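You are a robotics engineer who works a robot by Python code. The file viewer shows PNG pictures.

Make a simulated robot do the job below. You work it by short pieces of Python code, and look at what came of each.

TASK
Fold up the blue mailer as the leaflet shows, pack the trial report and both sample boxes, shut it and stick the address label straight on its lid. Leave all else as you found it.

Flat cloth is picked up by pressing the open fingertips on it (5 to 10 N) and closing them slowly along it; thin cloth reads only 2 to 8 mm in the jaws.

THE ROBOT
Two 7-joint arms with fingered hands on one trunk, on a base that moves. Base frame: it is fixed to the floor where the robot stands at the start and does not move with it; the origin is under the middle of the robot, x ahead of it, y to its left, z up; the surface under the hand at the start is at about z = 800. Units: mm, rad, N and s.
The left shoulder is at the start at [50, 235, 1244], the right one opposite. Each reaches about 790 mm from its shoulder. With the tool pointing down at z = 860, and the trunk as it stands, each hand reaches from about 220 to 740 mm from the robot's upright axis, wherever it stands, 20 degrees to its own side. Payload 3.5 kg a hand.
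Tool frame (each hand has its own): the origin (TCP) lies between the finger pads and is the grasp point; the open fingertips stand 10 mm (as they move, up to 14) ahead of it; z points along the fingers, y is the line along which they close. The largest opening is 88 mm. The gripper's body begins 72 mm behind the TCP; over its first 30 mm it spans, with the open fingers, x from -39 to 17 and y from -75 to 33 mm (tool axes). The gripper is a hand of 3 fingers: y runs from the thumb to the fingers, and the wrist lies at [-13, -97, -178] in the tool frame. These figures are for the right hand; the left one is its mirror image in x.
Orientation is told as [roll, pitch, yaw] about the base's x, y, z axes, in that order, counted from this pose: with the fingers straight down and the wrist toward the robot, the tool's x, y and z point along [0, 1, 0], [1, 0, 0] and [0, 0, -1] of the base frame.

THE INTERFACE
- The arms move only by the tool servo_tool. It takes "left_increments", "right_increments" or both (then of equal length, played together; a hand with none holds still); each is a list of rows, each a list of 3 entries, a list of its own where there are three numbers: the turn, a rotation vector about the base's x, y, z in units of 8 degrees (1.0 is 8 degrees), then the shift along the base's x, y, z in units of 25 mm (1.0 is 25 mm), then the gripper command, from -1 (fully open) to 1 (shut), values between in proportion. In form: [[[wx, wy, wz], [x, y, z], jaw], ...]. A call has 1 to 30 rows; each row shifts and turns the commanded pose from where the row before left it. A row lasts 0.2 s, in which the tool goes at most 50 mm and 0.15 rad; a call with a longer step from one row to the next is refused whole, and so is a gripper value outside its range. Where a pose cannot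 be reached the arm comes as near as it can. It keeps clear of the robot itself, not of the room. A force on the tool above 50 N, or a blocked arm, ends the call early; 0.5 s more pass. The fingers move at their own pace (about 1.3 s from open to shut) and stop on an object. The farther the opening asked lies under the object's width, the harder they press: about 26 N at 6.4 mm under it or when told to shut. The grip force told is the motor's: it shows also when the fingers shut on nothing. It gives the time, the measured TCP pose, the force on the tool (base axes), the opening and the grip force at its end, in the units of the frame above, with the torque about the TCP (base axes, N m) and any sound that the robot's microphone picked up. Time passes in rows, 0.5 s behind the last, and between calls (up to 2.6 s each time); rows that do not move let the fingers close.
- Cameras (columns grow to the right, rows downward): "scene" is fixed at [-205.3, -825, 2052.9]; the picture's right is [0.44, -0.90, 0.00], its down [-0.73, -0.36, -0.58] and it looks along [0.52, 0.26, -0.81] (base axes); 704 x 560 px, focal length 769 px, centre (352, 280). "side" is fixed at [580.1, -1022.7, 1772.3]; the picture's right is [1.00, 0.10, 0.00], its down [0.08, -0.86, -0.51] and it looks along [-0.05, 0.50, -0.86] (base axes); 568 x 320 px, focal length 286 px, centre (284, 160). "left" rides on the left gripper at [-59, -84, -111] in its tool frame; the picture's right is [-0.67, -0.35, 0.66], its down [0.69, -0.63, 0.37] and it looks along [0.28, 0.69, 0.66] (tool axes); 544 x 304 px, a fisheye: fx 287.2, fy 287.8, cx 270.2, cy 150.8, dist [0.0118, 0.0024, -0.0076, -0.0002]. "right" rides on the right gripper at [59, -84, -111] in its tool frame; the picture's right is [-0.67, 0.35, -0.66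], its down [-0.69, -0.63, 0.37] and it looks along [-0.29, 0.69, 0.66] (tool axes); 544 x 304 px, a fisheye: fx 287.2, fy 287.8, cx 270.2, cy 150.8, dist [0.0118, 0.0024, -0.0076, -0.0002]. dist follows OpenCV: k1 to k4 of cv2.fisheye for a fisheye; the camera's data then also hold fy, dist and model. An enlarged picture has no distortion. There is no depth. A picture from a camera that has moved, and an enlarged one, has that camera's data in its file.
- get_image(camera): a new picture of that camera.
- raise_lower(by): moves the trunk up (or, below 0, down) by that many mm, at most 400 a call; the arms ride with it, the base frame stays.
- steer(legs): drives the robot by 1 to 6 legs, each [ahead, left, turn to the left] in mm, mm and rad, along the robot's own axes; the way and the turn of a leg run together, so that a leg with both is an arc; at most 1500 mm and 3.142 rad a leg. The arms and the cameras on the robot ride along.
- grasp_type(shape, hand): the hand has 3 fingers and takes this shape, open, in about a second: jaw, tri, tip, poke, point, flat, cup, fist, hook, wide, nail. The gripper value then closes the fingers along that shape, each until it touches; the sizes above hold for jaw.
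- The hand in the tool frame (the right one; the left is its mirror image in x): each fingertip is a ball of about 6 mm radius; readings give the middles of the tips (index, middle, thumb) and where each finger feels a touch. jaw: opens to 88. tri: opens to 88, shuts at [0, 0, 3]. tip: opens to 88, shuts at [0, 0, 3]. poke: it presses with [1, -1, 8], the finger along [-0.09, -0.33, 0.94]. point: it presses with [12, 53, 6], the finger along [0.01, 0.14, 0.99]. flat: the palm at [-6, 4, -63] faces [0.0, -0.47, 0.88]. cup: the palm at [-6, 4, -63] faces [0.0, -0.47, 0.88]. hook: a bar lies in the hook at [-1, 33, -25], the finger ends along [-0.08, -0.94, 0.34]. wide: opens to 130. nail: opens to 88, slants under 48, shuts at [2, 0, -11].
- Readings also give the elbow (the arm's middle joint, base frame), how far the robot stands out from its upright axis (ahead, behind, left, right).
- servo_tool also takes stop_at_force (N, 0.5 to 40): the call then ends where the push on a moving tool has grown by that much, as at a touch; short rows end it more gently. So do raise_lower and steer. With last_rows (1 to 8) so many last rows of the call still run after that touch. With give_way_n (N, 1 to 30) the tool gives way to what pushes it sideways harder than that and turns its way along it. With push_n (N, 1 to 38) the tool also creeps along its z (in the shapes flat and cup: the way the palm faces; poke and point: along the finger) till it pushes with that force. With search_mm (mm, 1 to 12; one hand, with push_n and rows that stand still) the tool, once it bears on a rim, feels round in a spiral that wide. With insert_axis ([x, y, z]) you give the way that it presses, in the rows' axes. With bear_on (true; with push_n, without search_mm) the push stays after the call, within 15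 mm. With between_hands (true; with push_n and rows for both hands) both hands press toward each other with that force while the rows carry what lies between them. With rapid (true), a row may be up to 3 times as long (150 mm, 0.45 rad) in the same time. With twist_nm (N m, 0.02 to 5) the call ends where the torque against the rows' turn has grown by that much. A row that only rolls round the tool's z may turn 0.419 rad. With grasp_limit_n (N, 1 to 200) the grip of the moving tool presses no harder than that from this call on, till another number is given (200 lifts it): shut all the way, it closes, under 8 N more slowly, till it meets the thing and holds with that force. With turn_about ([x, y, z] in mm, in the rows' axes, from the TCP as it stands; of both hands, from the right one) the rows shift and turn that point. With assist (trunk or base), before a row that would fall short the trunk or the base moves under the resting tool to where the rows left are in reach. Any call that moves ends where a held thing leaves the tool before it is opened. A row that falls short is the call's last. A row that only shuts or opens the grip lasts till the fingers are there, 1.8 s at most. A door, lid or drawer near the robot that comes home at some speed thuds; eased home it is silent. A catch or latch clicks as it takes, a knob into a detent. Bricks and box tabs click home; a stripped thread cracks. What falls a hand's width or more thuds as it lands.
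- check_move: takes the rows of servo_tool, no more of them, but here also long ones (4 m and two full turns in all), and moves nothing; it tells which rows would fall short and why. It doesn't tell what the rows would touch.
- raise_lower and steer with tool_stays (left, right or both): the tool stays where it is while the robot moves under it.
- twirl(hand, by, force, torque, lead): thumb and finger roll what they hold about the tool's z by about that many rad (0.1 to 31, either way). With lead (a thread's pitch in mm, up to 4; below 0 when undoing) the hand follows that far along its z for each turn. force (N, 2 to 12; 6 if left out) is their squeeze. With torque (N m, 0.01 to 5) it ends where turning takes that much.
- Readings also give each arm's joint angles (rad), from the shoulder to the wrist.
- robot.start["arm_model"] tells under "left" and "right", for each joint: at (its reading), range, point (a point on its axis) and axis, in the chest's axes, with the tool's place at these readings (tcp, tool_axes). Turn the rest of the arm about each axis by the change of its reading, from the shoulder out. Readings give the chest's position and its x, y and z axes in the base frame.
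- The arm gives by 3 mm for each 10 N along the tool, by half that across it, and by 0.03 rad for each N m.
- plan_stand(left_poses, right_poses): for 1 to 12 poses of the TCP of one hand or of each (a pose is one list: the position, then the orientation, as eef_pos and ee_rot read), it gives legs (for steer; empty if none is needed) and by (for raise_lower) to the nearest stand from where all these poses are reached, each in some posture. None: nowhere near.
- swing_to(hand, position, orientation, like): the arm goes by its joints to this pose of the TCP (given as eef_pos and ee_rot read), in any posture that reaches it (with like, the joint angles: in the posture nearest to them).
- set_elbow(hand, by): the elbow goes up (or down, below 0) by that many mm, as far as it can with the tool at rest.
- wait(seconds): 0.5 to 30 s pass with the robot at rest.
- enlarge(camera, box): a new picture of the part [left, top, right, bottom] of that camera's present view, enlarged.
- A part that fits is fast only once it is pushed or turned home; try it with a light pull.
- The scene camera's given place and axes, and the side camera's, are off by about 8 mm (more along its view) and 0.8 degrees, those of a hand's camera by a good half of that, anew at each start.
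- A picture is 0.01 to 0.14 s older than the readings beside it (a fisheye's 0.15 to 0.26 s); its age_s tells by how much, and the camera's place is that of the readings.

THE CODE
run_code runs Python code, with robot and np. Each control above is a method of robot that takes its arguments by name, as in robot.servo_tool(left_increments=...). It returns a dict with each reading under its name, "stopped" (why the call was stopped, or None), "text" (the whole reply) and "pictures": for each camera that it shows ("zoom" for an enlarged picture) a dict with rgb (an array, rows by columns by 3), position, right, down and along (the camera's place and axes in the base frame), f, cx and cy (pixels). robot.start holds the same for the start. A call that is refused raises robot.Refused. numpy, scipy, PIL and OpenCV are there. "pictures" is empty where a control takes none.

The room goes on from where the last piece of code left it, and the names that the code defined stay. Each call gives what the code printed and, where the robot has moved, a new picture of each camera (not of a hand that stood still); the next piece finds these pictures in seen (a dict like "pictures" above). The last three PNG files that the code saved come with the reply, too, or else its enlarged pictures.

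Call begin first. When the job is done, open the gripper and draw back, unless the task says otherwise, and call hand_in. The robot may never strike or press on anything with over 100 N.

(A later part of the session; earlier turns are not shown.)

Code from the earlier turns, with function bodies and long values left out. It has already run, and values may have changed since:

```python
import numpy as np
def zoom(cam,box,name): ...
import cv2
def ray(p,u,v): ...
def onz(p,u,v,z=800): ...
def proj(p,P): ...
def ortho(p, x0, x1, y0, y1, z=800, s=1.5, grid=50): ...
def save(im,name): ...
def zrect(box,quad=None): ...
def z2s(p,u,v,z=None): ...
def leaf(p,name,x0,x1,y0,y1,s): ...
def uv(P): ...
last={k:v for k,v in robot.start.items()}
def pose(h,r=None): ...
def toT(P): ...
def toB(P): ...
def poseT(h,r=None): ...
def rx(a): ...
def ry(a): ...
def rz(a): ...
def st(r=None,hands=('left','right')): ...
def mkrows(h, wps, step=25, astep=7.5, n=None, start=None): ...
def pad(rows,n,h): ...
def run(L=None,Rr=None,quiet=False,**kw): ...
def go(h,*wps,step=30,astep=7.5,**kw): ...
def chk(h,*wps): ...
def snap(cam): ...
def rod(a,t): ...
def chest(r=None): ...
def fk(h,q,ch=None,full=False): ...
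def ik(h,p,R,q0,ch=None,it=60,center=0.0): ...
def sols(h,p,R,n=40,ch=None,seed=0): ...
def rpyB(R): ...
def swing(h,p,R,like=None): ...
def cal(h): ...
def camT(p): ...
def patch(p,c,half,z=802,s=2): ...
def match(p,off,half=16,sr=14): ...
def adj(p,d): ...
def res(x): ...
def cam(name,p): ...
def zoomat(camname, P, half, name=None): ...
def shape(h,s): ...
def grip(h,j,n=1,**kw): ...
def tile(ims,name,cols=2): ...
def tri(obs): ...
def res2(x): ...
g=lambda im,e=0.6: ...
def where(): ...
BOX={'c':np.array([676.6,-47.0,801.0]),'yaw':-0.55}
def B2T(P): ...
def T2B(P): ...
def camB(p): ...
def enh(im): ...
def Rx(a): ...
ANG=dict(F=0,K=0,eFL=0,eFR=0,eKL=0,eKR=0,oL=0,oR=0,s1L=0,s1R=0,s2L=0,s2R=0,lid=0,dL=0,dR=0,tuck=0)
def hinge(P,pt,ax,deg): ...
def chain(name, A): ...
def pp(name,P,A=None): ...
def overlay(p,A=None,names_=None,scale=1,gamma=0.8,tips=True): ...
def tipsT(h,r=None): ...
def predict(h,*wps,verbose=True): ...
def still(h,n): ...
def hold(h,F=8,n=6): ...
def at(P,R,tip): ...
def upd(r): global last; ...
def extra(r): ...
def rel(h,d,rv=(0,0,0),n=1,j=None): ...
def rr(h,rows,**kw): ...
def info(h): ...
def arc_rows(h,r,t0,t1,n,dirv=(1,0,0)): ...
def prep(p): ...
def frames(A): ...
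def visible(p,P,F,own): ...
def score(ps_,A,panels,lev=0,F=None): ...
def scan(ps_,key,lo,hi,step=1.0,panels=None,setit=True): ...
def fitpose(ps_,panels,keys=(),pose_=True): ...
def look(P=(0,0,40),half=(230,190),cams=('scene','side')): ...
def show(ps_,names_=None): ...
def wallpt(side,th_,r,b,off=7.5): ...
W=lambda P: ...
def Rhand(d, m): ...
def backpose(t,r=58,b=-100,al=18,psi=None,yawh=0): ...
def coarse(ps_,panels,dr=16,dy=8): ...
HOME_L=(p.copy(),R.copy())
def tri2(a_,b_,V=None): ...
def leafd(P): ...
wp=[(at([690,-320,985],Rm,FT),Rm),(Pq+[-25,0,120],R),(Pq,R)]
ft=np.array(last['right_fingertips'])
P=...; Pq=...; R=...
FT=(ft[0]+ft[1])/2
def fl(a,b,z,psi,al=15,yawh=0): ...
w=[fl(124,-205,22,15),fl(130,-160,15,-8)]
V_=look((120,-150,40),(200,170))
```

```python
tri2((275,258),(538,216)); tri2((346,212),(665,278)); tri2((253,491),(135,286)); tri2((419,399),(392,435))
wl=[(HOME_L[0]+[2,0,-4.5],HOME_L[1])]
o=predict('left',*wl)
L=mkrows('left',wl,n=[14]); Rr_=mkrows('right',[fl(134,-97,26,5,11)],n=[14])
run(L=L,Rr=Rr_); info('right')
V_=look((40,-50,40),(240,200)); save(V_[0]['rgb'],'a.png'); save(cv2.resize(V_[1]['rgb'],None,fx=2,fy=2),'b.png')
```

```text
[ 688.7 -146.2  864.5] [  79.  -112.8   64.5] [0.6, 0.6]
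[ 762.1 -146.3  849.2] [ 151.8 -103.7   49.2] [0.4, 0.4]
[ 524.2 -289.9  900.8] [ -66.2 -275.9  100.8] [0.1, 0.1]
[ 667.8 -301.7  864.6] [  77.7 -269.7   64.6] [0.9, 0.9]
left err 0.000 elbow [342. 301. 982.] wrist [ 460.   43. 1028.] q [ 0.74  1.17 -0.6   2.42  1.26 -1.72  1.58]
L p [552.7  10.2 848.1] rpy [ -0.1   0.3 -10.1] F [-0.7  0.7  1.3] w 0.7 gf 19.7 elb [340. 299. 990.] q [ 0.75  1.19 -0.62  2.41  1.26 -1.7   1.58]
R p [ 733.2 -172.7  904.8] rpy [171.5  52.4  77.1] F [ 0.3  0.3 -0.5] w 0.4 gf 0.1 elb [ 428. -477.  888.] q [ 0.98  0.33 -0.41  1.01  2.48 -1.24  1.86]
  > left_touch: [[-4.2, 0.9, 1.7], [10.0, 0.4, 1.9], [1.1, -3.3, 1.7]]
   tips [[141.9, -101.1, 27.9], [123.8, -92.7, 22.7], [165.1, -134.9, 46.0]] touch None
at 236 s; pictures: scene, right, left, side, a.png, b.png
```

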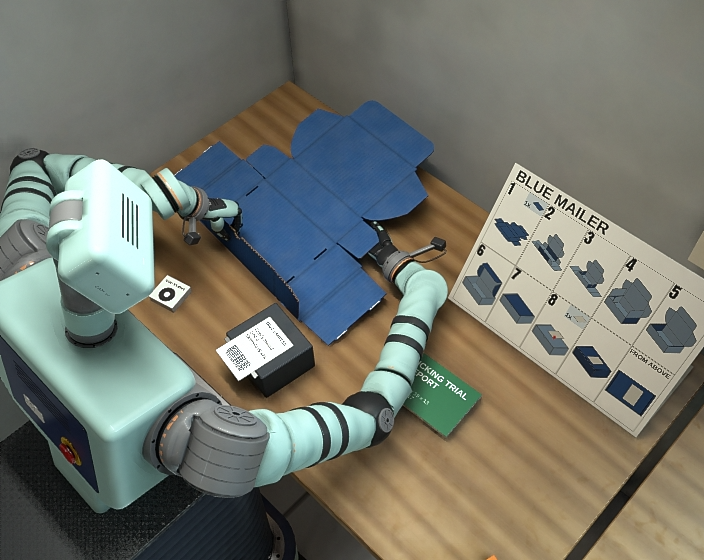

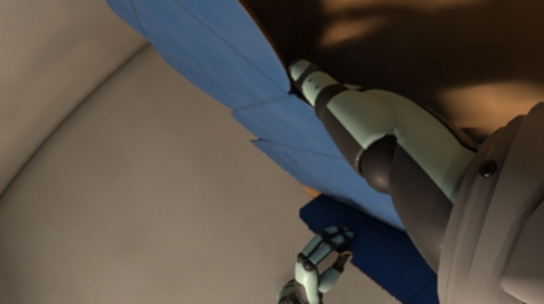

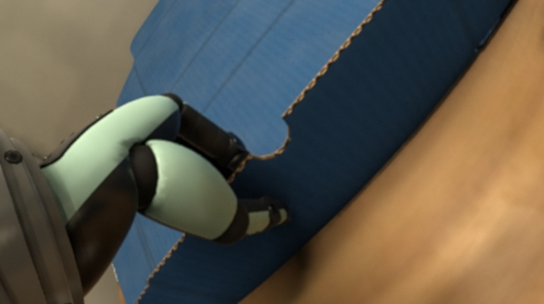

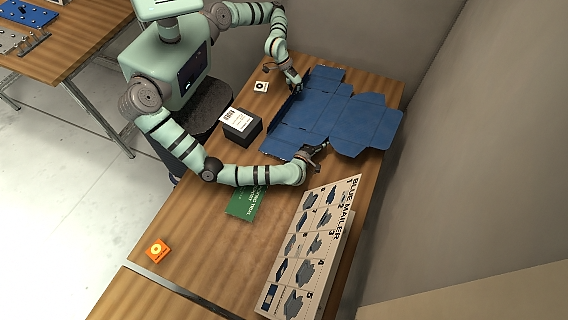

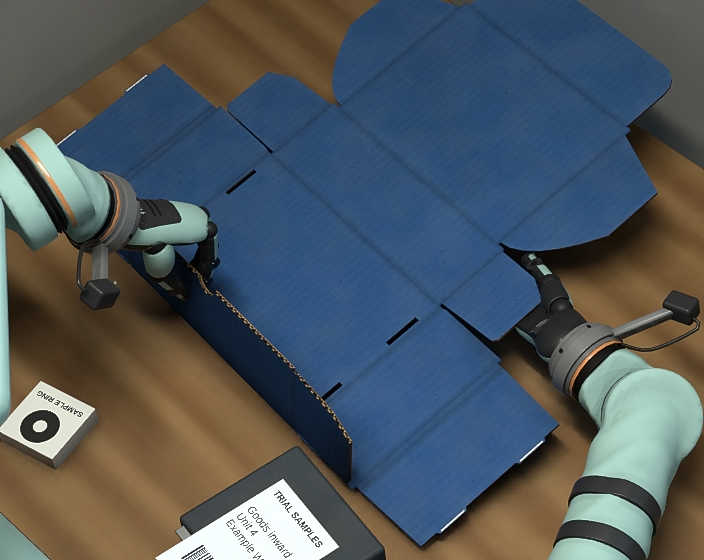

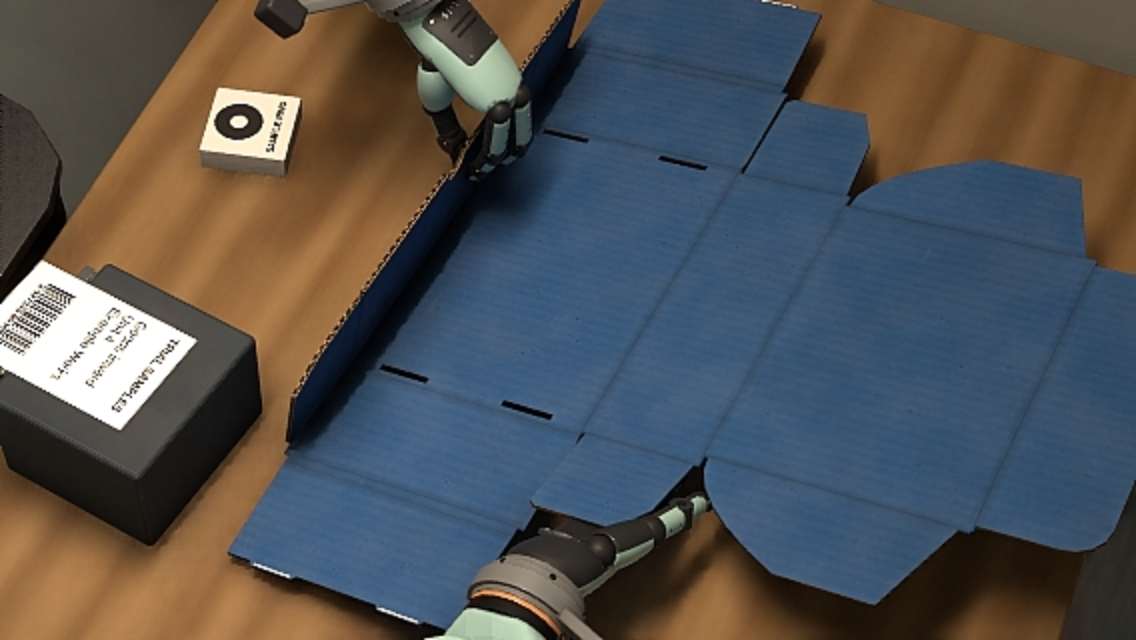

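```python
tri2((443,305),(582,435)); tri2((500,245),(705,459)); tri2((421,547),(229,553)); tri2((271,151),(742,173))
grip('left',0.2,quiet=True)
p,R=poseT('left')
go('left',(p+[0,0,50],R),step=15)
FTL=np.array([0,82,-16.])
def fll(a,b,z,al=28,yawh=0,roll=0):
    Rb=rz(BOX['yaw'])@rz(yawh)
    R=Rhand(Rb@[0,-np.cos(np.radians(al)),-np.sin(np.radians(al))],Rb@ry(roll)@[0,0,-1])
    return at(B2T([a,b,z]),R,FTL),R
wl=[(p+[30,0,90],rz(-30)@R),fll(-15,55,100,35),fll(-15,55,30)]
o=predict('left',*wl); print(max(a[1][1] for a in o))
```

```text
[ 692.3 -153.1  837.9] [  83.4 -119.2   37.9] [0.1, 0.1]
[ 766.  -150.1  849.6] [ 156.2 -107.    49.6] [0.2, 0.2]
[ 523.5 -291.3  806.1] [ -66.7 -277.4    6.1] [0.1, 0.1]
[716.   87.3 832.3] [ 76.9 122.3  32.3] [0.7, 0.7]
L p [554.1  10.7 897.5] rpy [ -0.1   0.3 -10.1] F [-0.6 -0.7  0.4] w 34.4 gf 0.1 elb [ 355.  302. 1020.] q [ 0.88  1.25 -0.56  2.44  1.48 -1.79  1.64]
  > right_touch: [-, -, [40.4, 45.5, -34.2]]
left err 0.000 elbow [ 358.  306. 1027.] wrist [ 519.   86. 1118.] q [ 0.89  1.25 -0.39  2.2   1.79 -1.54  0.79]
left err 0.000 elbow [376. 282. 987.] wrist [ 653.  228. 1043.] q [ 0.87  1.08 -0.35  1.42  2.58 -2.   -0.63]
left err 0.000 elbow [368. 262. 938.] wrist [655. 244. 948.] q [ 0.76  0.94 -0.3   1.26  2.51 -1.97 -0.84]
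310.0493913856513
at 239 s; pictures: scene, left, side
```

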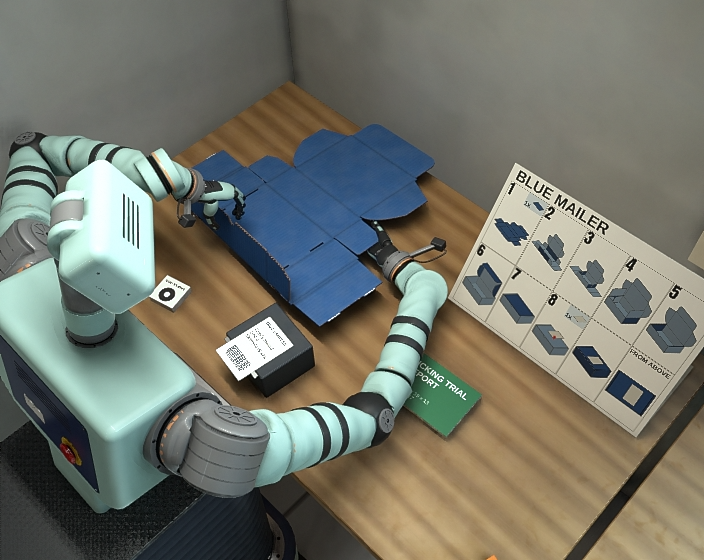

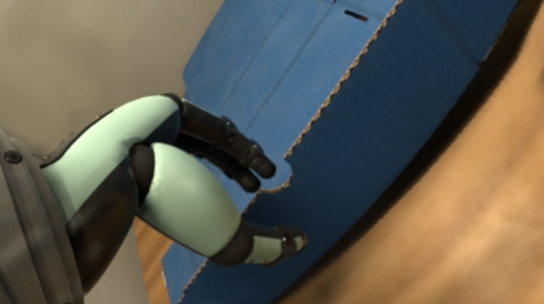

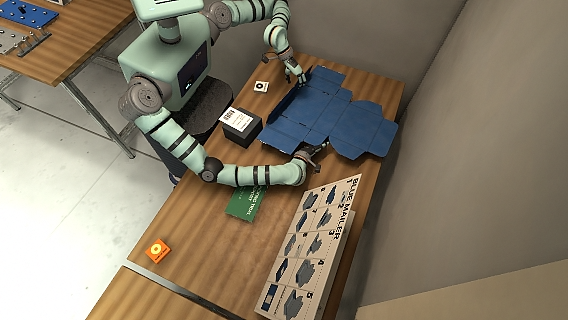

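```python
go('left',(p+[0,0,90],R),step=15,quiet=True)
go('left',(p+[45,0,110],rz(-35)@R),step=15)
shape('left','flat'); upd(robot.wait(seconds=0.5)); print(last['left_fingertips'])
ftl=np.array(last['left_fingertips']); FTL=(ftl[0]+ftl[1])/2
wl=[fll(0,55,110,35)]
o=predict('left',*wl)
go('left',*wl,step=20); info('left')
V_=look((20,0,40),(260,200)); save(V_[0]['rgb'],'a.png'); save(cv2.resize(V_[1]['rgb'],None,fx=2,fy=2),'b.png')
```

```text
L p [598.2   9.7 957.5] rpy [  0.1  -0.2 -45. ] F [0.2 0.5 0. ] w 34.4 gf 0.2 elb [ 368.  293. 1022.] q [ 0.93  1.19 -0.34  2.12  1.89 -1.62  0.68]
  > right_touch: [[10.1, 64.5, -21.8], -, -]
left flat [[-8.5, 77.8, -18.5], [8.4, 86.2, -13.9], [-40.2, 43.4, -37.7]] 80.4
[[-10.0, 81.1, -20.7], [9.2, 89.3, -16.1], [-34.8, 48.1, -39.9]]
left err 0.000 elbow [392. 268. 983.] wrist [ 669.  229. 1049.] q [ 0.93  1.02 -0.31  1.33  2.57 -2.1  -0.58]
L p [641.9 111.5 882.2] rpy [  0.   -6.6 -96.9] F [ 0.8  0.1 -0.8] w 0.0 gf 0.0 elb [388. 264. 976.] q [ 0.91  1.01 -0.28  1.35  2.57 -2.12 -0.56]
   tips [[-9.3, 58.8, 112.1], [10.0, 50.3, 108.4], [-33.1, 95.4, 126.4]] touch None
at 245 s; pictures: scene, right, left, side, a.png, b.png
```

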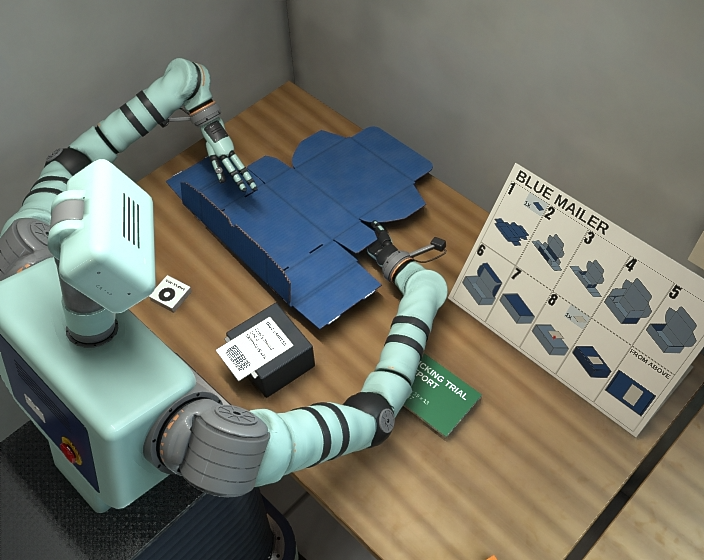

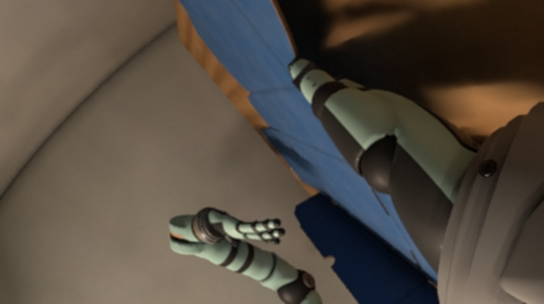

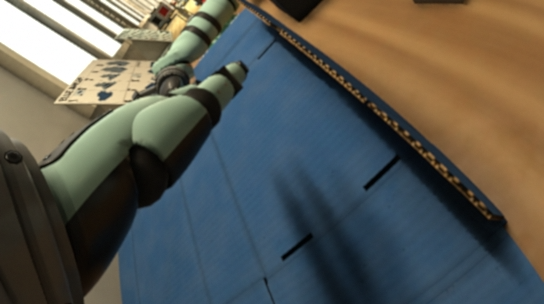

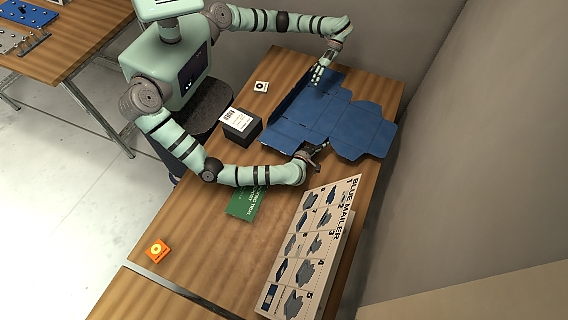

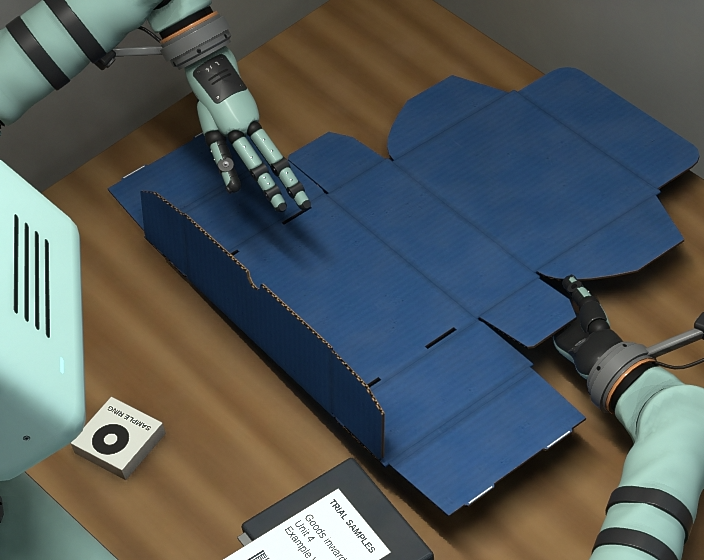

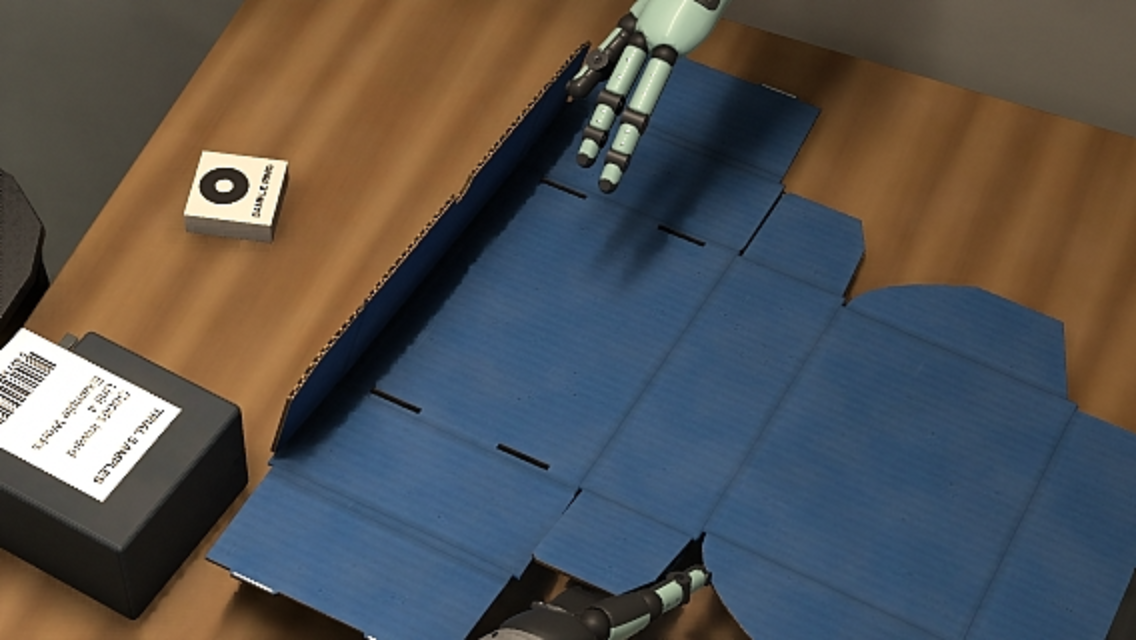

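```python
tri2((479,318),(580,489)); tri2((326,192),(741,254)); tri2((448,515),(207,557))
P,R=fll(-5,55,45,28)
print('cam',T2B(R@[-59,-84,-111]+P))
go('left',(P,R),step=15)
go('left',fll(-5,55,0,28),step=3,stop_at_force=5); info('left')
hold('left',12,8); info('left'); st()
V_=look((20,0,40),(260,200)); ANG.update(F=82); fitpose(V_,['base','oR','s2R','oL','s2L','F','eFR']); scan(V_,'K',10,50,panels=['K','eKL']); scan(V_,'lid',-25,10,panels=['lid','dL','dR','tuck']); scan(V_,'eKR',0,60); show(V_)
```

```text
[ 691.1 -142.9  841.3] [  81.  -109.2   41.3] [0.1, 0.1]
[718.   94.8 810.6] [ 77.9 130.   10.6] [0.2, 0.2]
[ 517.7 -278.   857.6] [ -74.2 -264.9   57.6] [0.3, 0.3]
cam [-63.6  241.01  96.04]
L p [636.2 109.2 807.5] rpy [  0.1 -13.  -97.2] F [-1.1  0.4 -0.8] w 0.0 gf 0.0 elb [375. 246. 938.] q [ 0.79  0.89 -0.23  1.23  2.5  -2.07 -0.77]
L p [636.9 107.  779.9] rpy [  0.2 -14.  -97.4] F [-0.5 -0.6  4.7] w 80.4 gf 0.0 elb [375. 239. 925.] q [ 0.78  0.84 -0.22  1.16  2.46 -2.06 -0.85]
STOPPED stopped in row 13 (left hand): the force on the tool changed by as much as was asked; the commanded pose now lies on the row's line, as far along as the tool got
  > left_touch: [-, [8.8, 89.0, -13.7], -]
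  > right_touch: [[9.8, 72.8, -21.8], [-9.6, 73.2, -23.7], -]
   tips [[-14.2, 59.1, 18.7], [4.6, 48.2, 19.6], [-37.9, 96.6, 29.0]] touch [None, [8.8, 89.0, -13.7], None]
L p [637.5 108.8 774.4] rpy [  0.2 -14.8 -97.3] F [ 0.4 -1.  10.1] w 0.2 gf 0.0 elb [377. 236. 917.] q [ 0.78  0.83 -0.22  1.13  2.46 -2.06 -0.87]
  > left_touch: [[-10.5, 80.0, -15.9], [8.8, 89.9, -15.2], -]
  > right_touch: [[9.7, 73.5, -22.3], [-10.6, 74.5, -23.9], -]
   tips [[-13.9, 60.5, 15.4], [5.1, 50.9, 15.9], [-37.5, 99.0, 23.9]] touch [[-10.5, 80.0, -15.9], [8.8, 89.9, -15.2], None]
L p [637.5 108.8 774.4] rpy [  0.2 -14.8 -97.3] F [ 0.4 -1.  10.1] w 0.2 gf 0.0 elb [377. 236. 917.] q [ 0.78  0.83 -0.22  1.13  2.46 -2.06 -0.87]
R p [ 732.7 -174.4  903.8] rpy [171.7  52.4  77.1] F [ 0.4  0.  -5.6] w 0.2 gf 0.0 elb [ 429. -474.  890.] q [ 0.97  0.34 -0.41  1.02  2.47 -1.23  1.86]
box [622.62  -9.   800.  ] -6.03 {}
K [(21.0, 132.5)] med 86.4
lid [(-9.0, 291.0)] med 158.0
eKR [(23.0, 45.8), (59.0, 33.0), (3.0, 21.2), (39.0, 20.0)] med 21.3
at 253 s; pictures: scene, right, left, side, a.png, b.png
```

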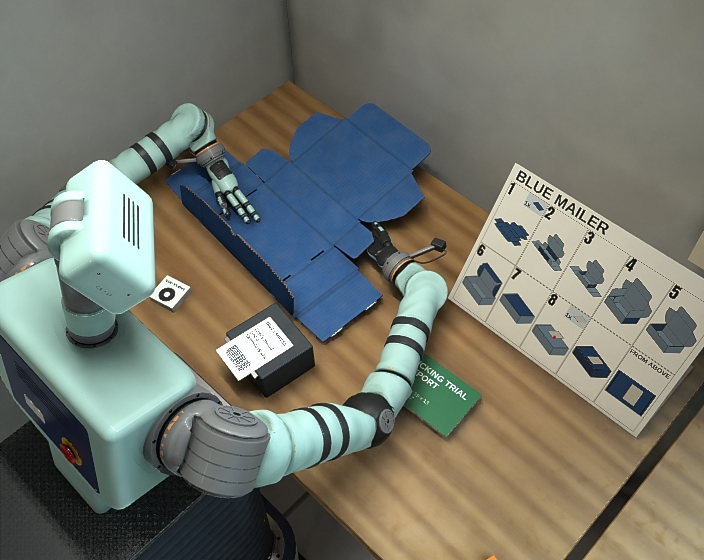

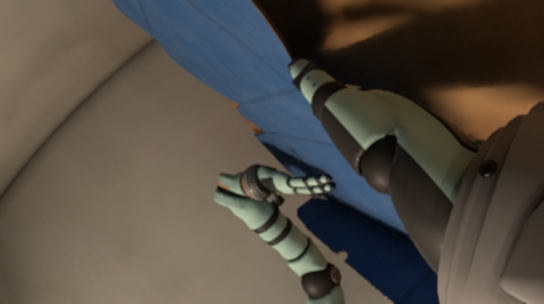

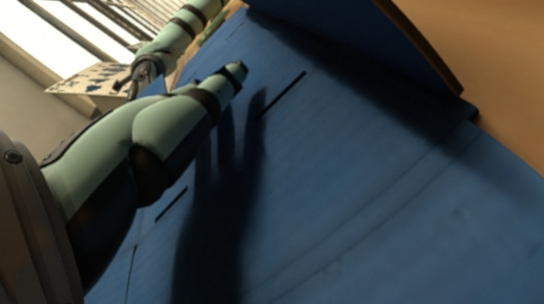

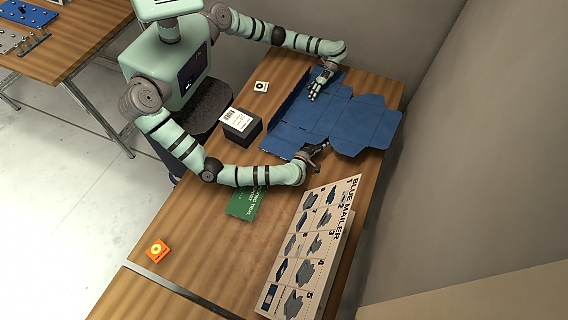

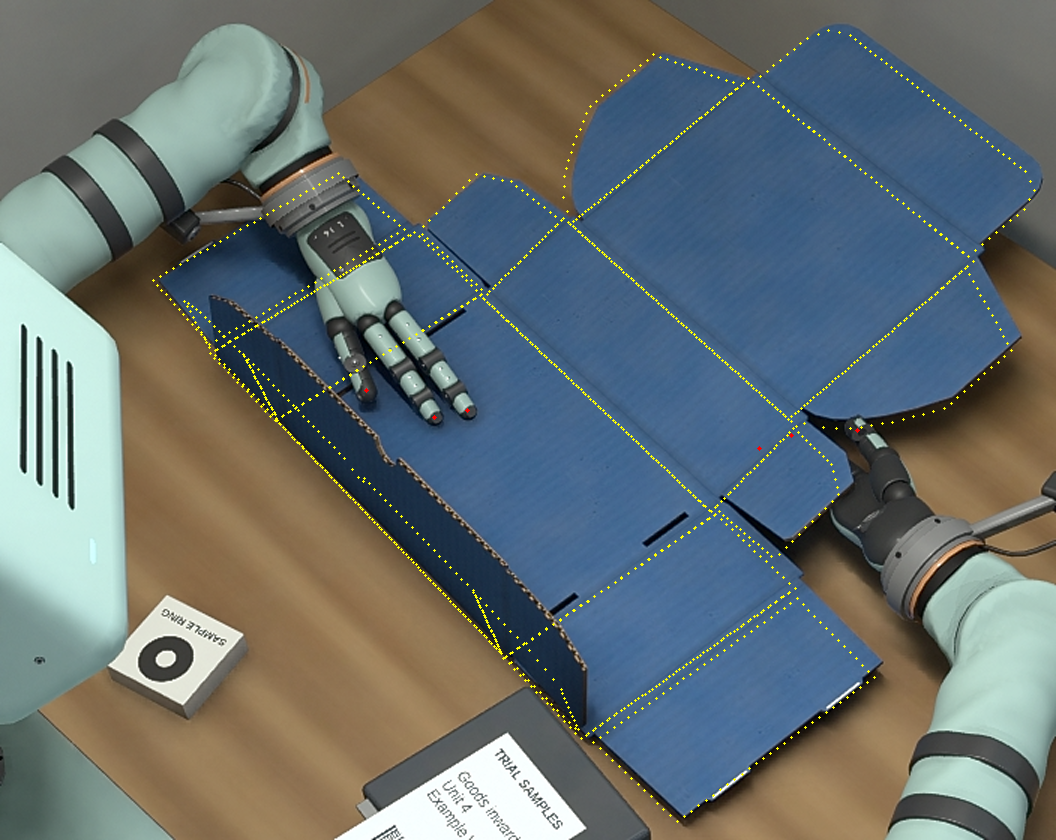

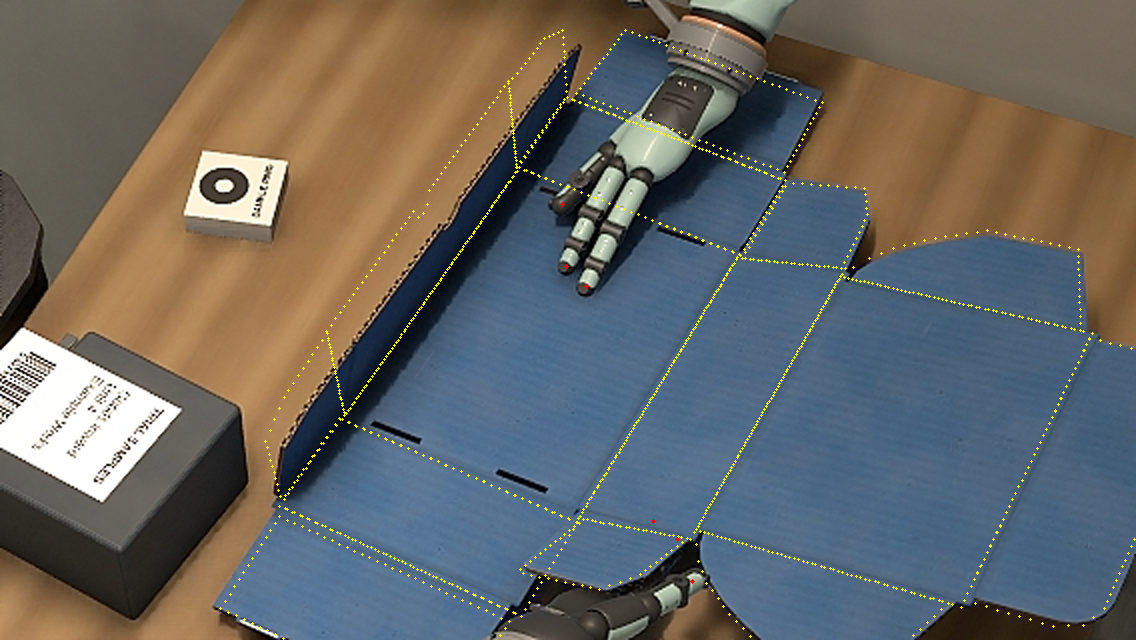

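```python
hold('left',20,8); info('left'); st()
V_=look((20,0,40),(260,200)); fitpose(V_,['base','oR','s2R','oL','s2L']); scan(V_,'K',10,50,panels=['K','eKL']); scan(V_,'lid',-25,10,panels=['lid','dL','dR','tuck']); scan(V_,'eKR',0,60); scan(V_,'F',70,100); info('right')
show(V_)
```

```text
L p [637.9 109.2 767.3] rpy [  0.5 -15.7 -97.4] F [-0.5 -4.  17.1] w 0.2 gf 0.1 elb [379. 234. 921.] q [ 0.78  0.81 -0.21  1.09  2.46 -2.07 -0.9 ]
  > left_touch: [[-10.0, 81.3, -18.5], [8.6, 90.2, -15.6], -]
  > right_touch: [[8.4, 74.4, -21.7], [-9.4, 78.0, -25.3], [40.7, 48.6, -35.1]]
   tips [[-9.5, 46.4, 10.6], [9.7, 36.8, 10.2], [-32.0, 85.9, 17.2]] touch [[-10.0, 81.3, -18.5], [8.6, 90.2, -15.6], None]
L p [637.9 109.2 767.3] rpy [  0.5 -15.7 -97.4] F [-0.5 -4.  17.1] w 0.2 gf 0.1 elb [379. 234. 921.] q [ 0.78  0.81 -0.21  1.09  2.46 -2.07 -0.9 ]
R p [ 733.2 -174.9  903. ] rpy [171.7  52.4  76.9] F [ 1.7  0.2 -7.2] w 0.2 gf 0.0 elb [ 429. -474.  890.] q [ 0.97  0.34 -0.41  1.02  2.47 -1.23  1.86]
box [624.21 -10.19 800.  ] -6.16 {}
K [(21.0, 181.3)] med 123.9
lid [(2.0, 383.1)] med 137.6
eKR [(26.0, 60.5), (53.0, 39.6), (60.0, 38.9), (38.0, 38.5)] med 35.7
F [(100.0, 344.0), (71.0, 295.7), (86.0, 185.1)] med 206.8
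   tips [[143.2, -118.8, 27.6], [123.7, -111.0, 20.3], [165.8, -155.1, 43.5]] touch [[8.4, 74.4, -21.7], [-9.4, 78.0, -25.3], [40.7, 48.6, -35.1]]
at 255 s; pictures: scene, left, side, a.png, b.png
```

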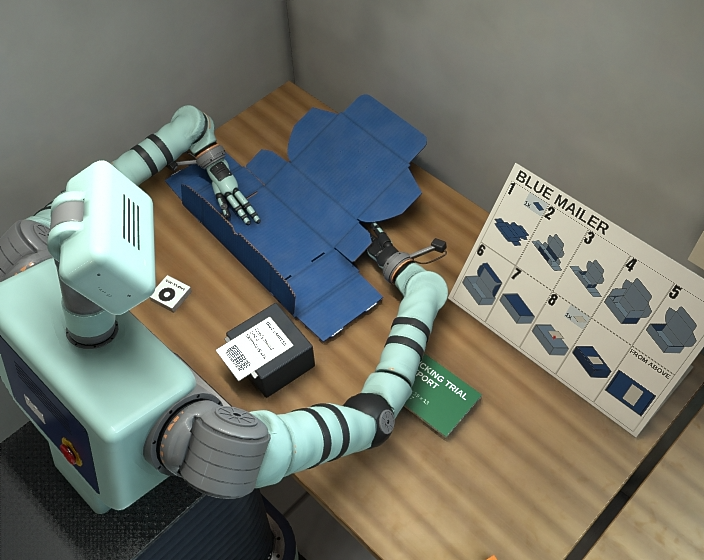

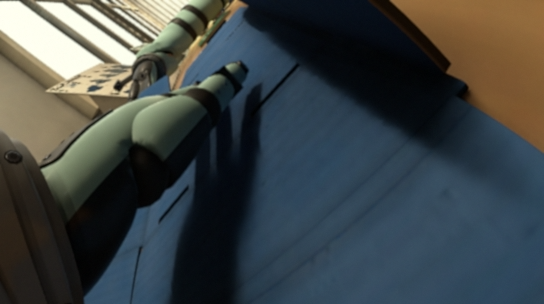

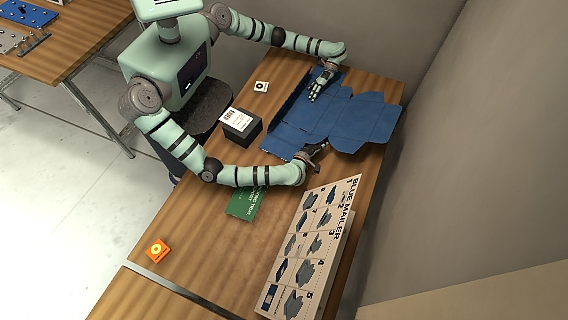

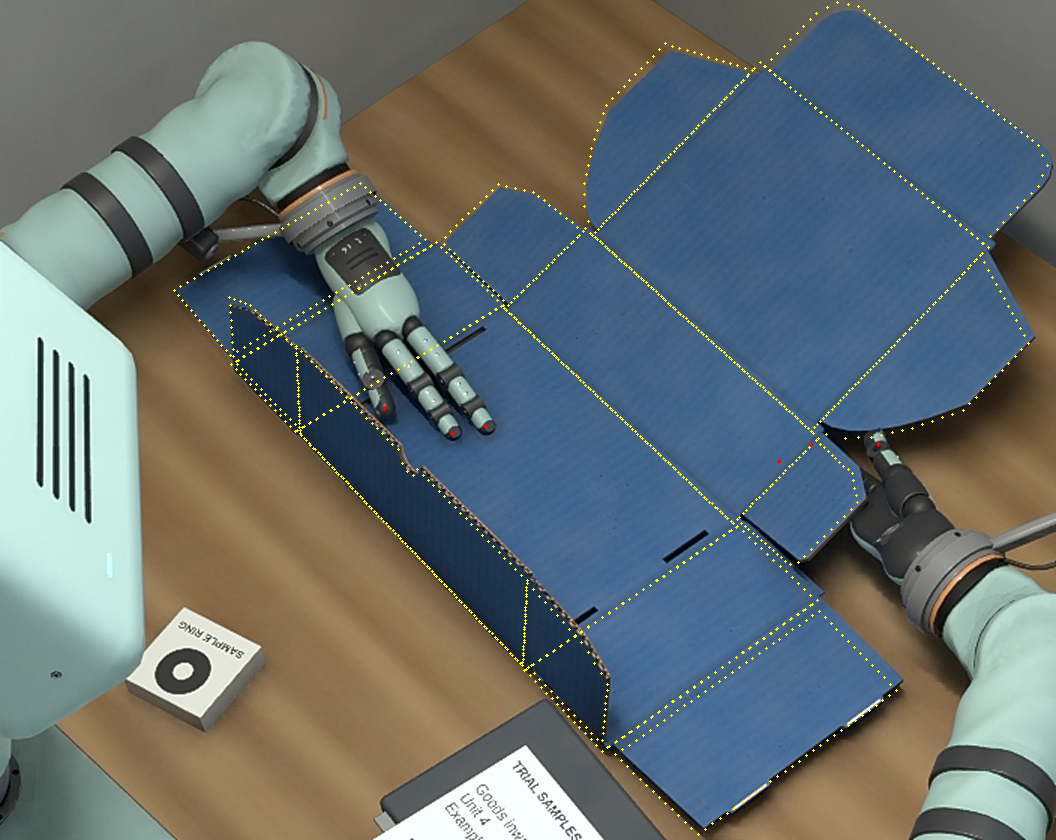

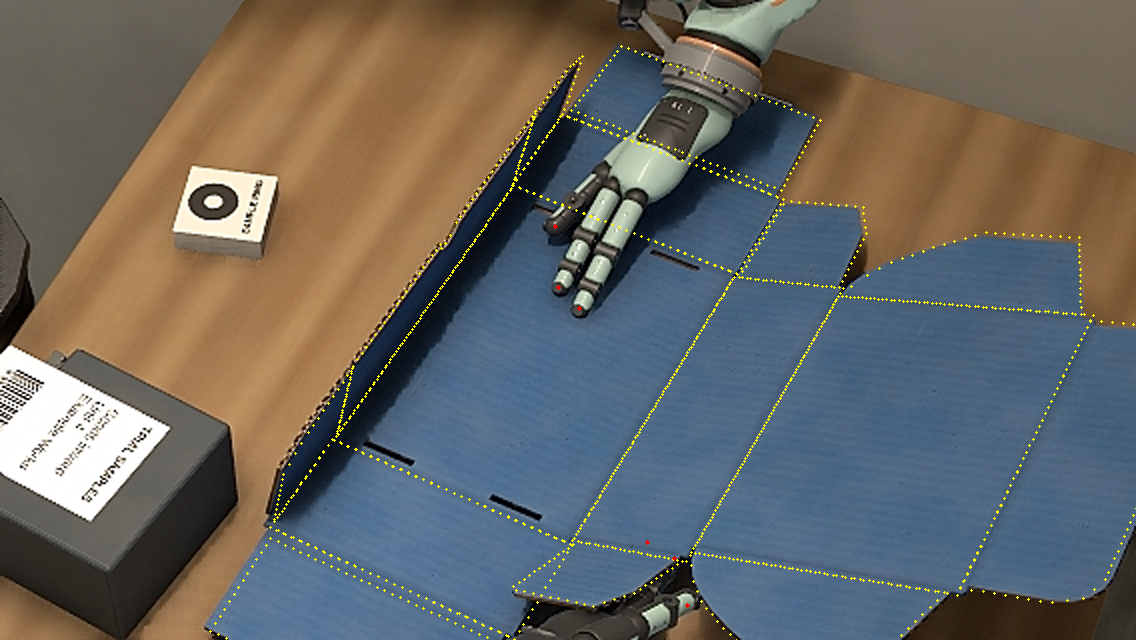

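```python
MT=np.array([-9.3,89.7,-16.9])
def kp(t,r=60,b=-92,al=None,dpsi=None):
    al=np.interp(t,[25,60,120],[11,13,22]) if al is None else al
    psi=t-(np.interp(t,[25,90],[27,22]) if dpsi is None else dpsi)
    Rb=rz(BOX['yaw'])
    R=Rhand(Rb@[0,np.cos(np.radians(al)),-np.sin(np.radians(al))],Rb@[-np.sin(np.radians(psi)),0,np.cos(np.radians(psi))])
    return at(wallpt('K',t,r,b),R,MT),R
for t in (30,50,70,90,120):
    P,R=kp(t); w_=R@[-13,-97,-178]+P; c_=R@[59,-84,-111]+P
    print(t,'wrist',np.round(w_),round(leafd(w_)),'cam',np.round(c_),round(leafd(c_)),'tips',np.round(T2B(ft@R.T+P)).tolist())
o=predict('right',kp(30),kp(50),kp(70),kp(90),kp(120))
go('right',kp(32,55),step=3,astep=2); info('right')
go('right',*[kp(t,58) for t in range(36,51,4)],step=4,astep=3); info('right'); st(hands=['left']); info('left')
go('right',*[kp(t) for t in range(54,71,4)],step=4,astep=3); info('right'); st(hands=['left']); info('left')
V_=look((20,0,80),(280,220)); fitpose(V_,['base','oR','s2R','oL','s2L']); scan(V_,'K',50,90,panels=['K','eKL']); scan(V_,'lid',-25,20,panels=['lid','dL','dR','tuck']); scan(V_,'eKR',0,60); scan(V_,'dR',-10,40); show(V_)
```

```text
30 wrist [ 720. -356.  875.] 69 cam [ 796. -302.  909.] 20 tips [[154.0, -101.0, 29.0], [136.0, -92.0, 24.0], [179.0, -136.0, 46.0]]
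50 wrist [ 708. -354.  896.] 90 cam [ 762. -292.  951.] 70 tips [[141.0, -99.0, 53.0], [125.0, -92.0, 42.0], [160.0, -132.0, 79.0]]
70 wrist [ 692. -350.  915.] 114 cam [ 718. -280.  980.] 124 tips [[119.0, -97.0, 71.0], [108.0, -92.0, 55.0], [130.0, -128.0, 104.0]]
90 wrist [ 673. -345.  932.] 139 cam [ 668. -268.  995.] 174 tips [[93.0, -95.0, 81.0], [88.0, -92.0, 61.0], [94.0, -123.0, 117.0]]
120 wrist [ 644. -336.  945.] 170 cam [ 602. -257.  986.] 227 tips [[53.0, -94.0, 77.0], [57.0, -92.0, 57.0], [41.0, -120.0, 113.0]]
right err 0.000 elbow [ 450. -447.  906.] wrist [ 720. -353.  877.] q [ 1.07  0.28 -0.41  0.85  2.51 -1.28  1.85]
right err 0.000 elbow [ 442. -459.  897.] wrist [ 709. -351.  898.] q [ 1.02  0.31 -0.39  1.02  2.42 -1.32  1.62]
right err 0.000 elbow [ 434. -470.  889.] wrist [ 692. -348.  918.] q [ 0.98  0.33 -0.39  1.18  2.32 -1.36  1.41]
right err 0.000 elbow [ 426. -479.  883.] wrist [ 673. -343.  935.] q [ 0.94  0.35 -0.4   1.33  2.21 -1.41  1.21]
right err 0.000 elbow [ 414. -489.  874.] wrist [ 645. -334.  948.] q [ 0.89  0.38 -0.43  1.5   2.04 -1.48  0.94]
R p [ 742.8 -158.6  906.9] rpy [169.9  53.5  76.8] F [ 2.6 -6.7 -5.8] w 80.7 gf 0.0 elb [ 442. -454.  902.] q [ 1.05  0.3  -0.41  0.91  2.48 -1.27  1.84]
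  > left_touch: [[-9.6, 78.7, -14.9], [9.4, 86.4, -12.8], -]
  > right_touch: [-, [-9.7, 76.5, -26.2], -]
   tips [[151.3, -105.2, 30.1], [134.0, -96.1, 23.5], [174.7, -138.2, 48.1]] touch [None, [-9.7, 76.5, -26.2], None]
R p [ 716.3 -152.2  917.9] rpy [145.1  48.8  61.5] F [ 2.3 -4.2 -7.7] w 80.7 gf 0.0 elb [ 439. -458.  896.] q [ 1.03  0.29 -0.38  0.98  2.44 -1.33  1.64]
  > left_touch: [[-10.3, 80.1, -16.8], [7.5, 88.8, -14.2], -]
  > right_touch: [-, [-11.4, 73.3, -27.7], -]
   tips [[143.0, -97.1, 50.8], [125.7, -89.8, 39.0], [162.5, -130.8, 72.8]] touch [None, [-11.4, 73.3, -27.7], None]
L p [637.8 113.6 765.6] rpy [  0.8 -16.8 -97.4] F [-1.   3.3 21.8] w 0.0 gf 0.0 elb [377. 231. 921.] q [ 0.78  0.81 -0.21  1.06  2.48 -2.08 -0.92]
   tips [[-11.7, 53.5, 8.2], [7.7, 43.0, 7.8], [-34.6, 92.2, 16.0]] touch [[-10.3, 80.1, -16.8], [7.5, 88.8, -14.2], None]
R p [ 668.2 -146.2  925.2] rpy [114.6  37.9  45.8] F [ 2.9 -2.4 -2.1] w 80.7 gf 0.1 elb [ 430. -467.  888.] q [ 0.98  0.32 -0.38  1.18  2.32 -1.37  1.41]
  > left_touch: [[-10.6, 80.0, -16.5], [8.6, 88.4, -14.4], -]
  > right_touch: [-, [-11.7, 67.1, -29.8], [22.2, 16.1, -50.9]]
   tips [[115.9, -93.8, 77.1], [104.5, -89.6, 57.4], [125.3, -123.7, 106.7]] touch [None, [-11.7, 67.1, -29.8], [22.2, 16.1, -50.9]]
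L p [637.2 111.1 764.7] rpy [  0.9 -16.7 -97.8] F [-2.8  0.5 20.9] w 80.6 gf 0.0 elb [378. 230. 918.] q [ 0.78  0.81 -0.21  1.06  2.47 -2.08 -0.93]
   tips [[-12.5, 50.9, 7.2], [6.0, 41.7, 7.3], [-35.2, 89.7, 15.0]] touch [[-10.6, 80.0, -16.5], [8.6, 88.4, -14.4], None]
box [623.75  -6.01 800.  ] -3.42 {}
K [(80.0, 279.1), (50.0, 125.5)] med 153.2
lid [(-1.0, 520.4), (14.0, 215.4)] med 192.1
eKR [(11.0, 49.3), (23.0, 26.9), (43.0, 22.0), (57.0, 13.6)] med 20.8
dR [(1.0, 132.3), (16.0, 69.3), (39.0, 57.7)] med 68.2
at 263 s; pictures: scene, right, left, side, a.png, b.png
```

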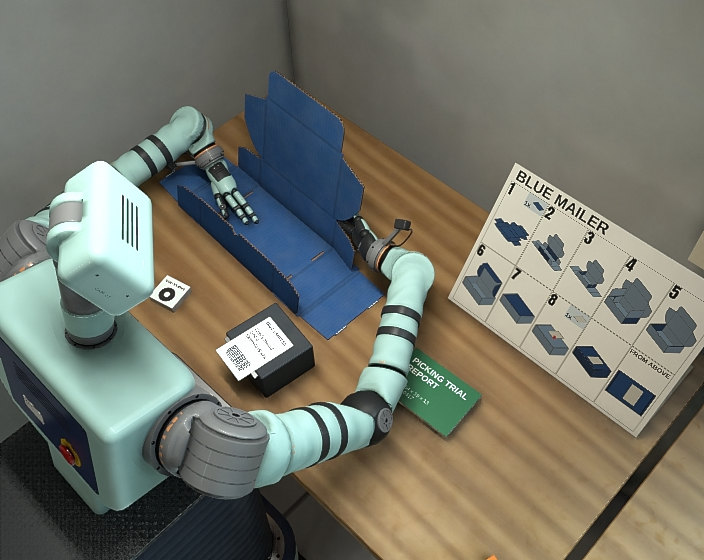

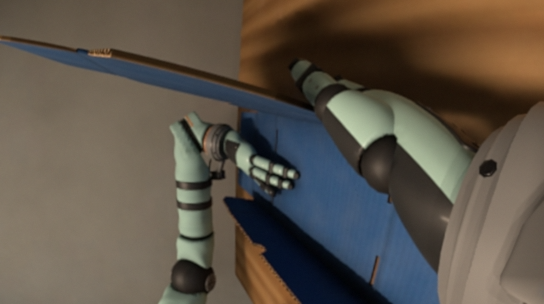

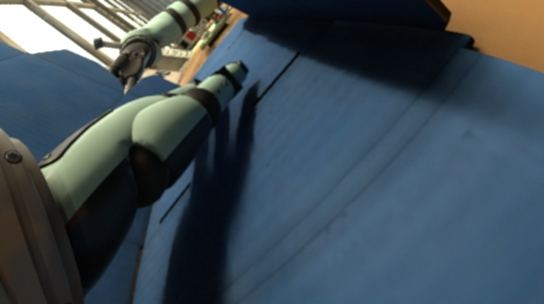

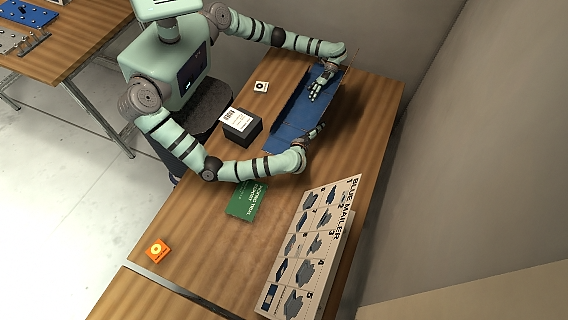

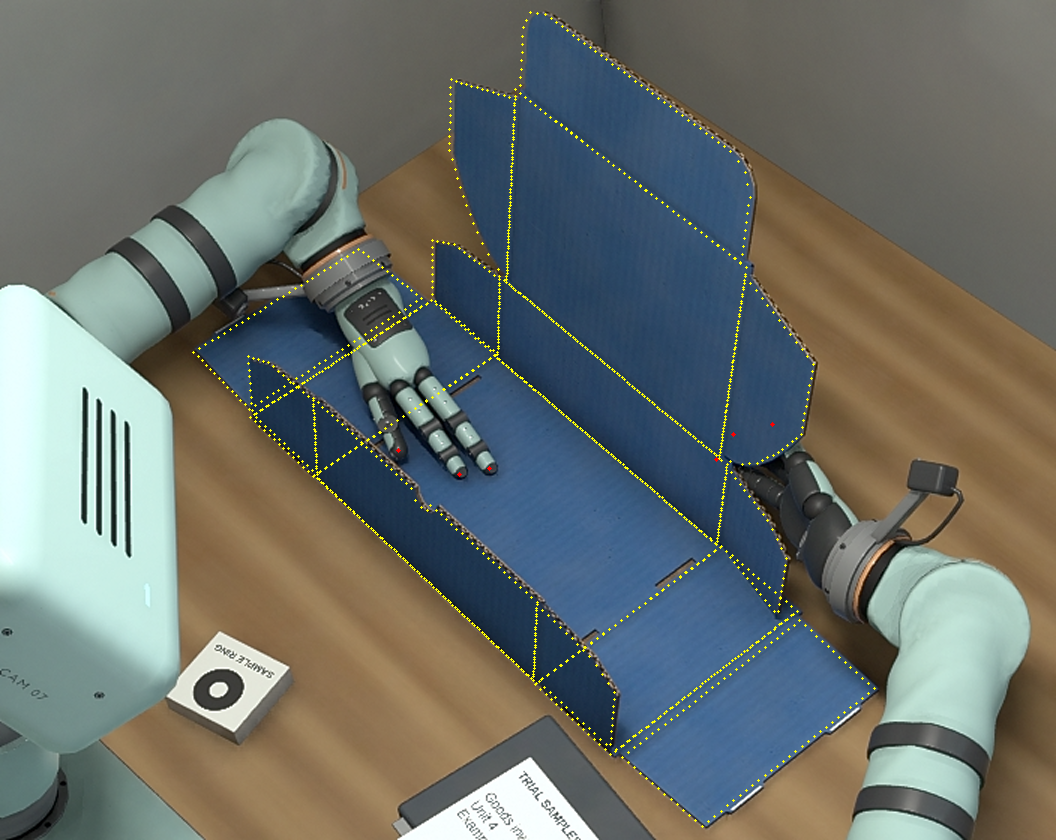

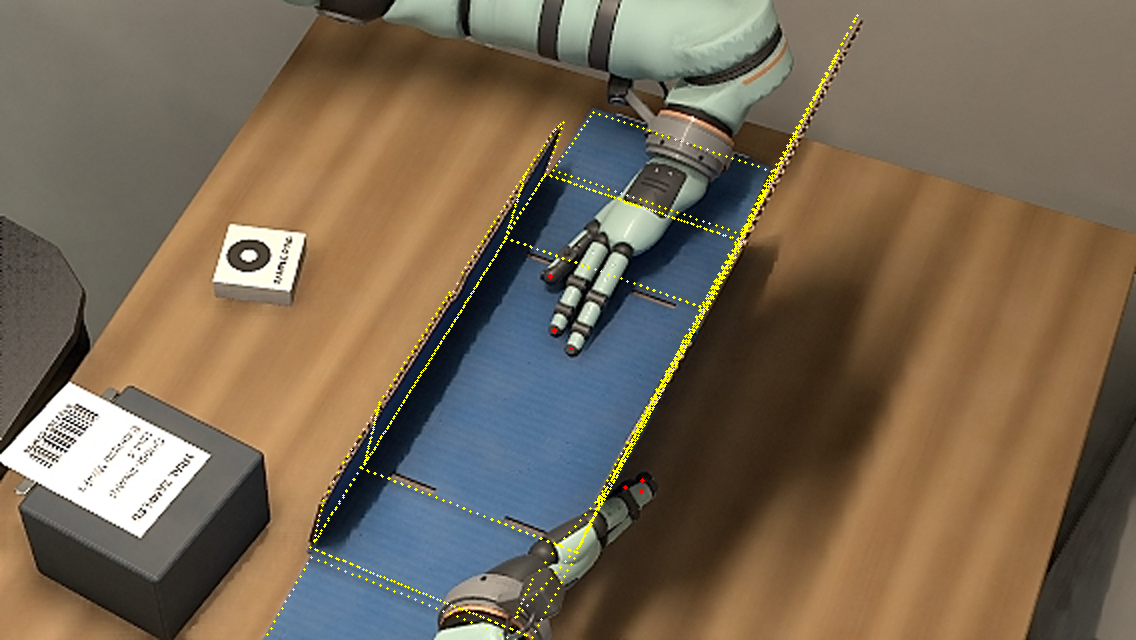

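```python
def measK(lo=60,hi=140):
    global V_
    V_=look((20,0,100),(280,220)); fitpose(V_,['base','oR','s2R','oL','s2L','F','eFR']); ANG['lid']=0; scan(V_,'K',lo,hi,panels=['K','eKL','lid','dL','dR','tuck']); fitpose(V_,['K','eKL','lid','dL','dR','tuck'],keys=['K','lid'],pose_=False)
go('right',*[kp(t) for t in range(76,113,4)],step=4,astep=3); info('right')
measK()
go('right',*[kp(t) for t in range(106,63,-6)],step=8,astep=6); info('right')
measK(); show(V_)
```

```text
R p [ 608.5 -144.7  889.3] rpy [75.9 15.5 43.4] F [2.3 0.9 0.8] w 0.0 gf 0.0 elb [ 425. -479.  886.] q [ 0.96  0.34 -0.42  1.35  2.14 -1.53  0.98]
  > left_touch: [[-10.2, 80.1, -16.9], [8.7, 89.2, -14.7], -]
  > right_touch: [[9.3, 79.2, -17.0], [-9.7, 87.8, -18.0], [20.3, 1.7, -54.3]]
   tips [[63.1, -91.4, 81.6], [68.3, -92.4, 61.7], [53.3, -118.8, 117.7]] touch [[9.3, 79.2, -17.0], [-9.7, 87.8, -18.0], [20.3, 1.7, -54.3]]
box [624.26  -3.33 800.  ] -3.22 {}
K [(109.0, 586.3), (79.0, 541.4), (116.0, 509.9), (127.0, 350.0)] med 302.9
box [624.26  -3.33 800.  ] -3.22 {'K': np.float64(111.2), 'lid': np.float64(-2.3)}
R p [ 689.  -140.7  921.2] rpy [122.3  41.6  51.9] F [ 0.3 -1.  -0.5] w 80.7 gf 0.1 elb [ 448. -449.  907.] q [ 1.07  0.28 -0.39  0.96  2.43 -1.45  1.42]
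  > left_touch: [[-9.3, 79.0, -17.6], [8.8, 88.1, -14.5], -]
   tips [[124.7, -98.2, 65.5], [111.7, -93.5, 49.7], [137.6, -128.5, 95.5]] touch None
box [623.5   -5.79 800.  ] -3.37 {}
K [(70.0, 662.5), (116.0, 480.5), (79.0, 356.9), (140.0, 268.4)] med 235.1
box [623.5   -5.79 800.  ] -3.37 {'K': np.float64(69.0), 'lid': np.float64(1.0)}
at 272 s; pictures: scene, right, side, a.png, b.png
```

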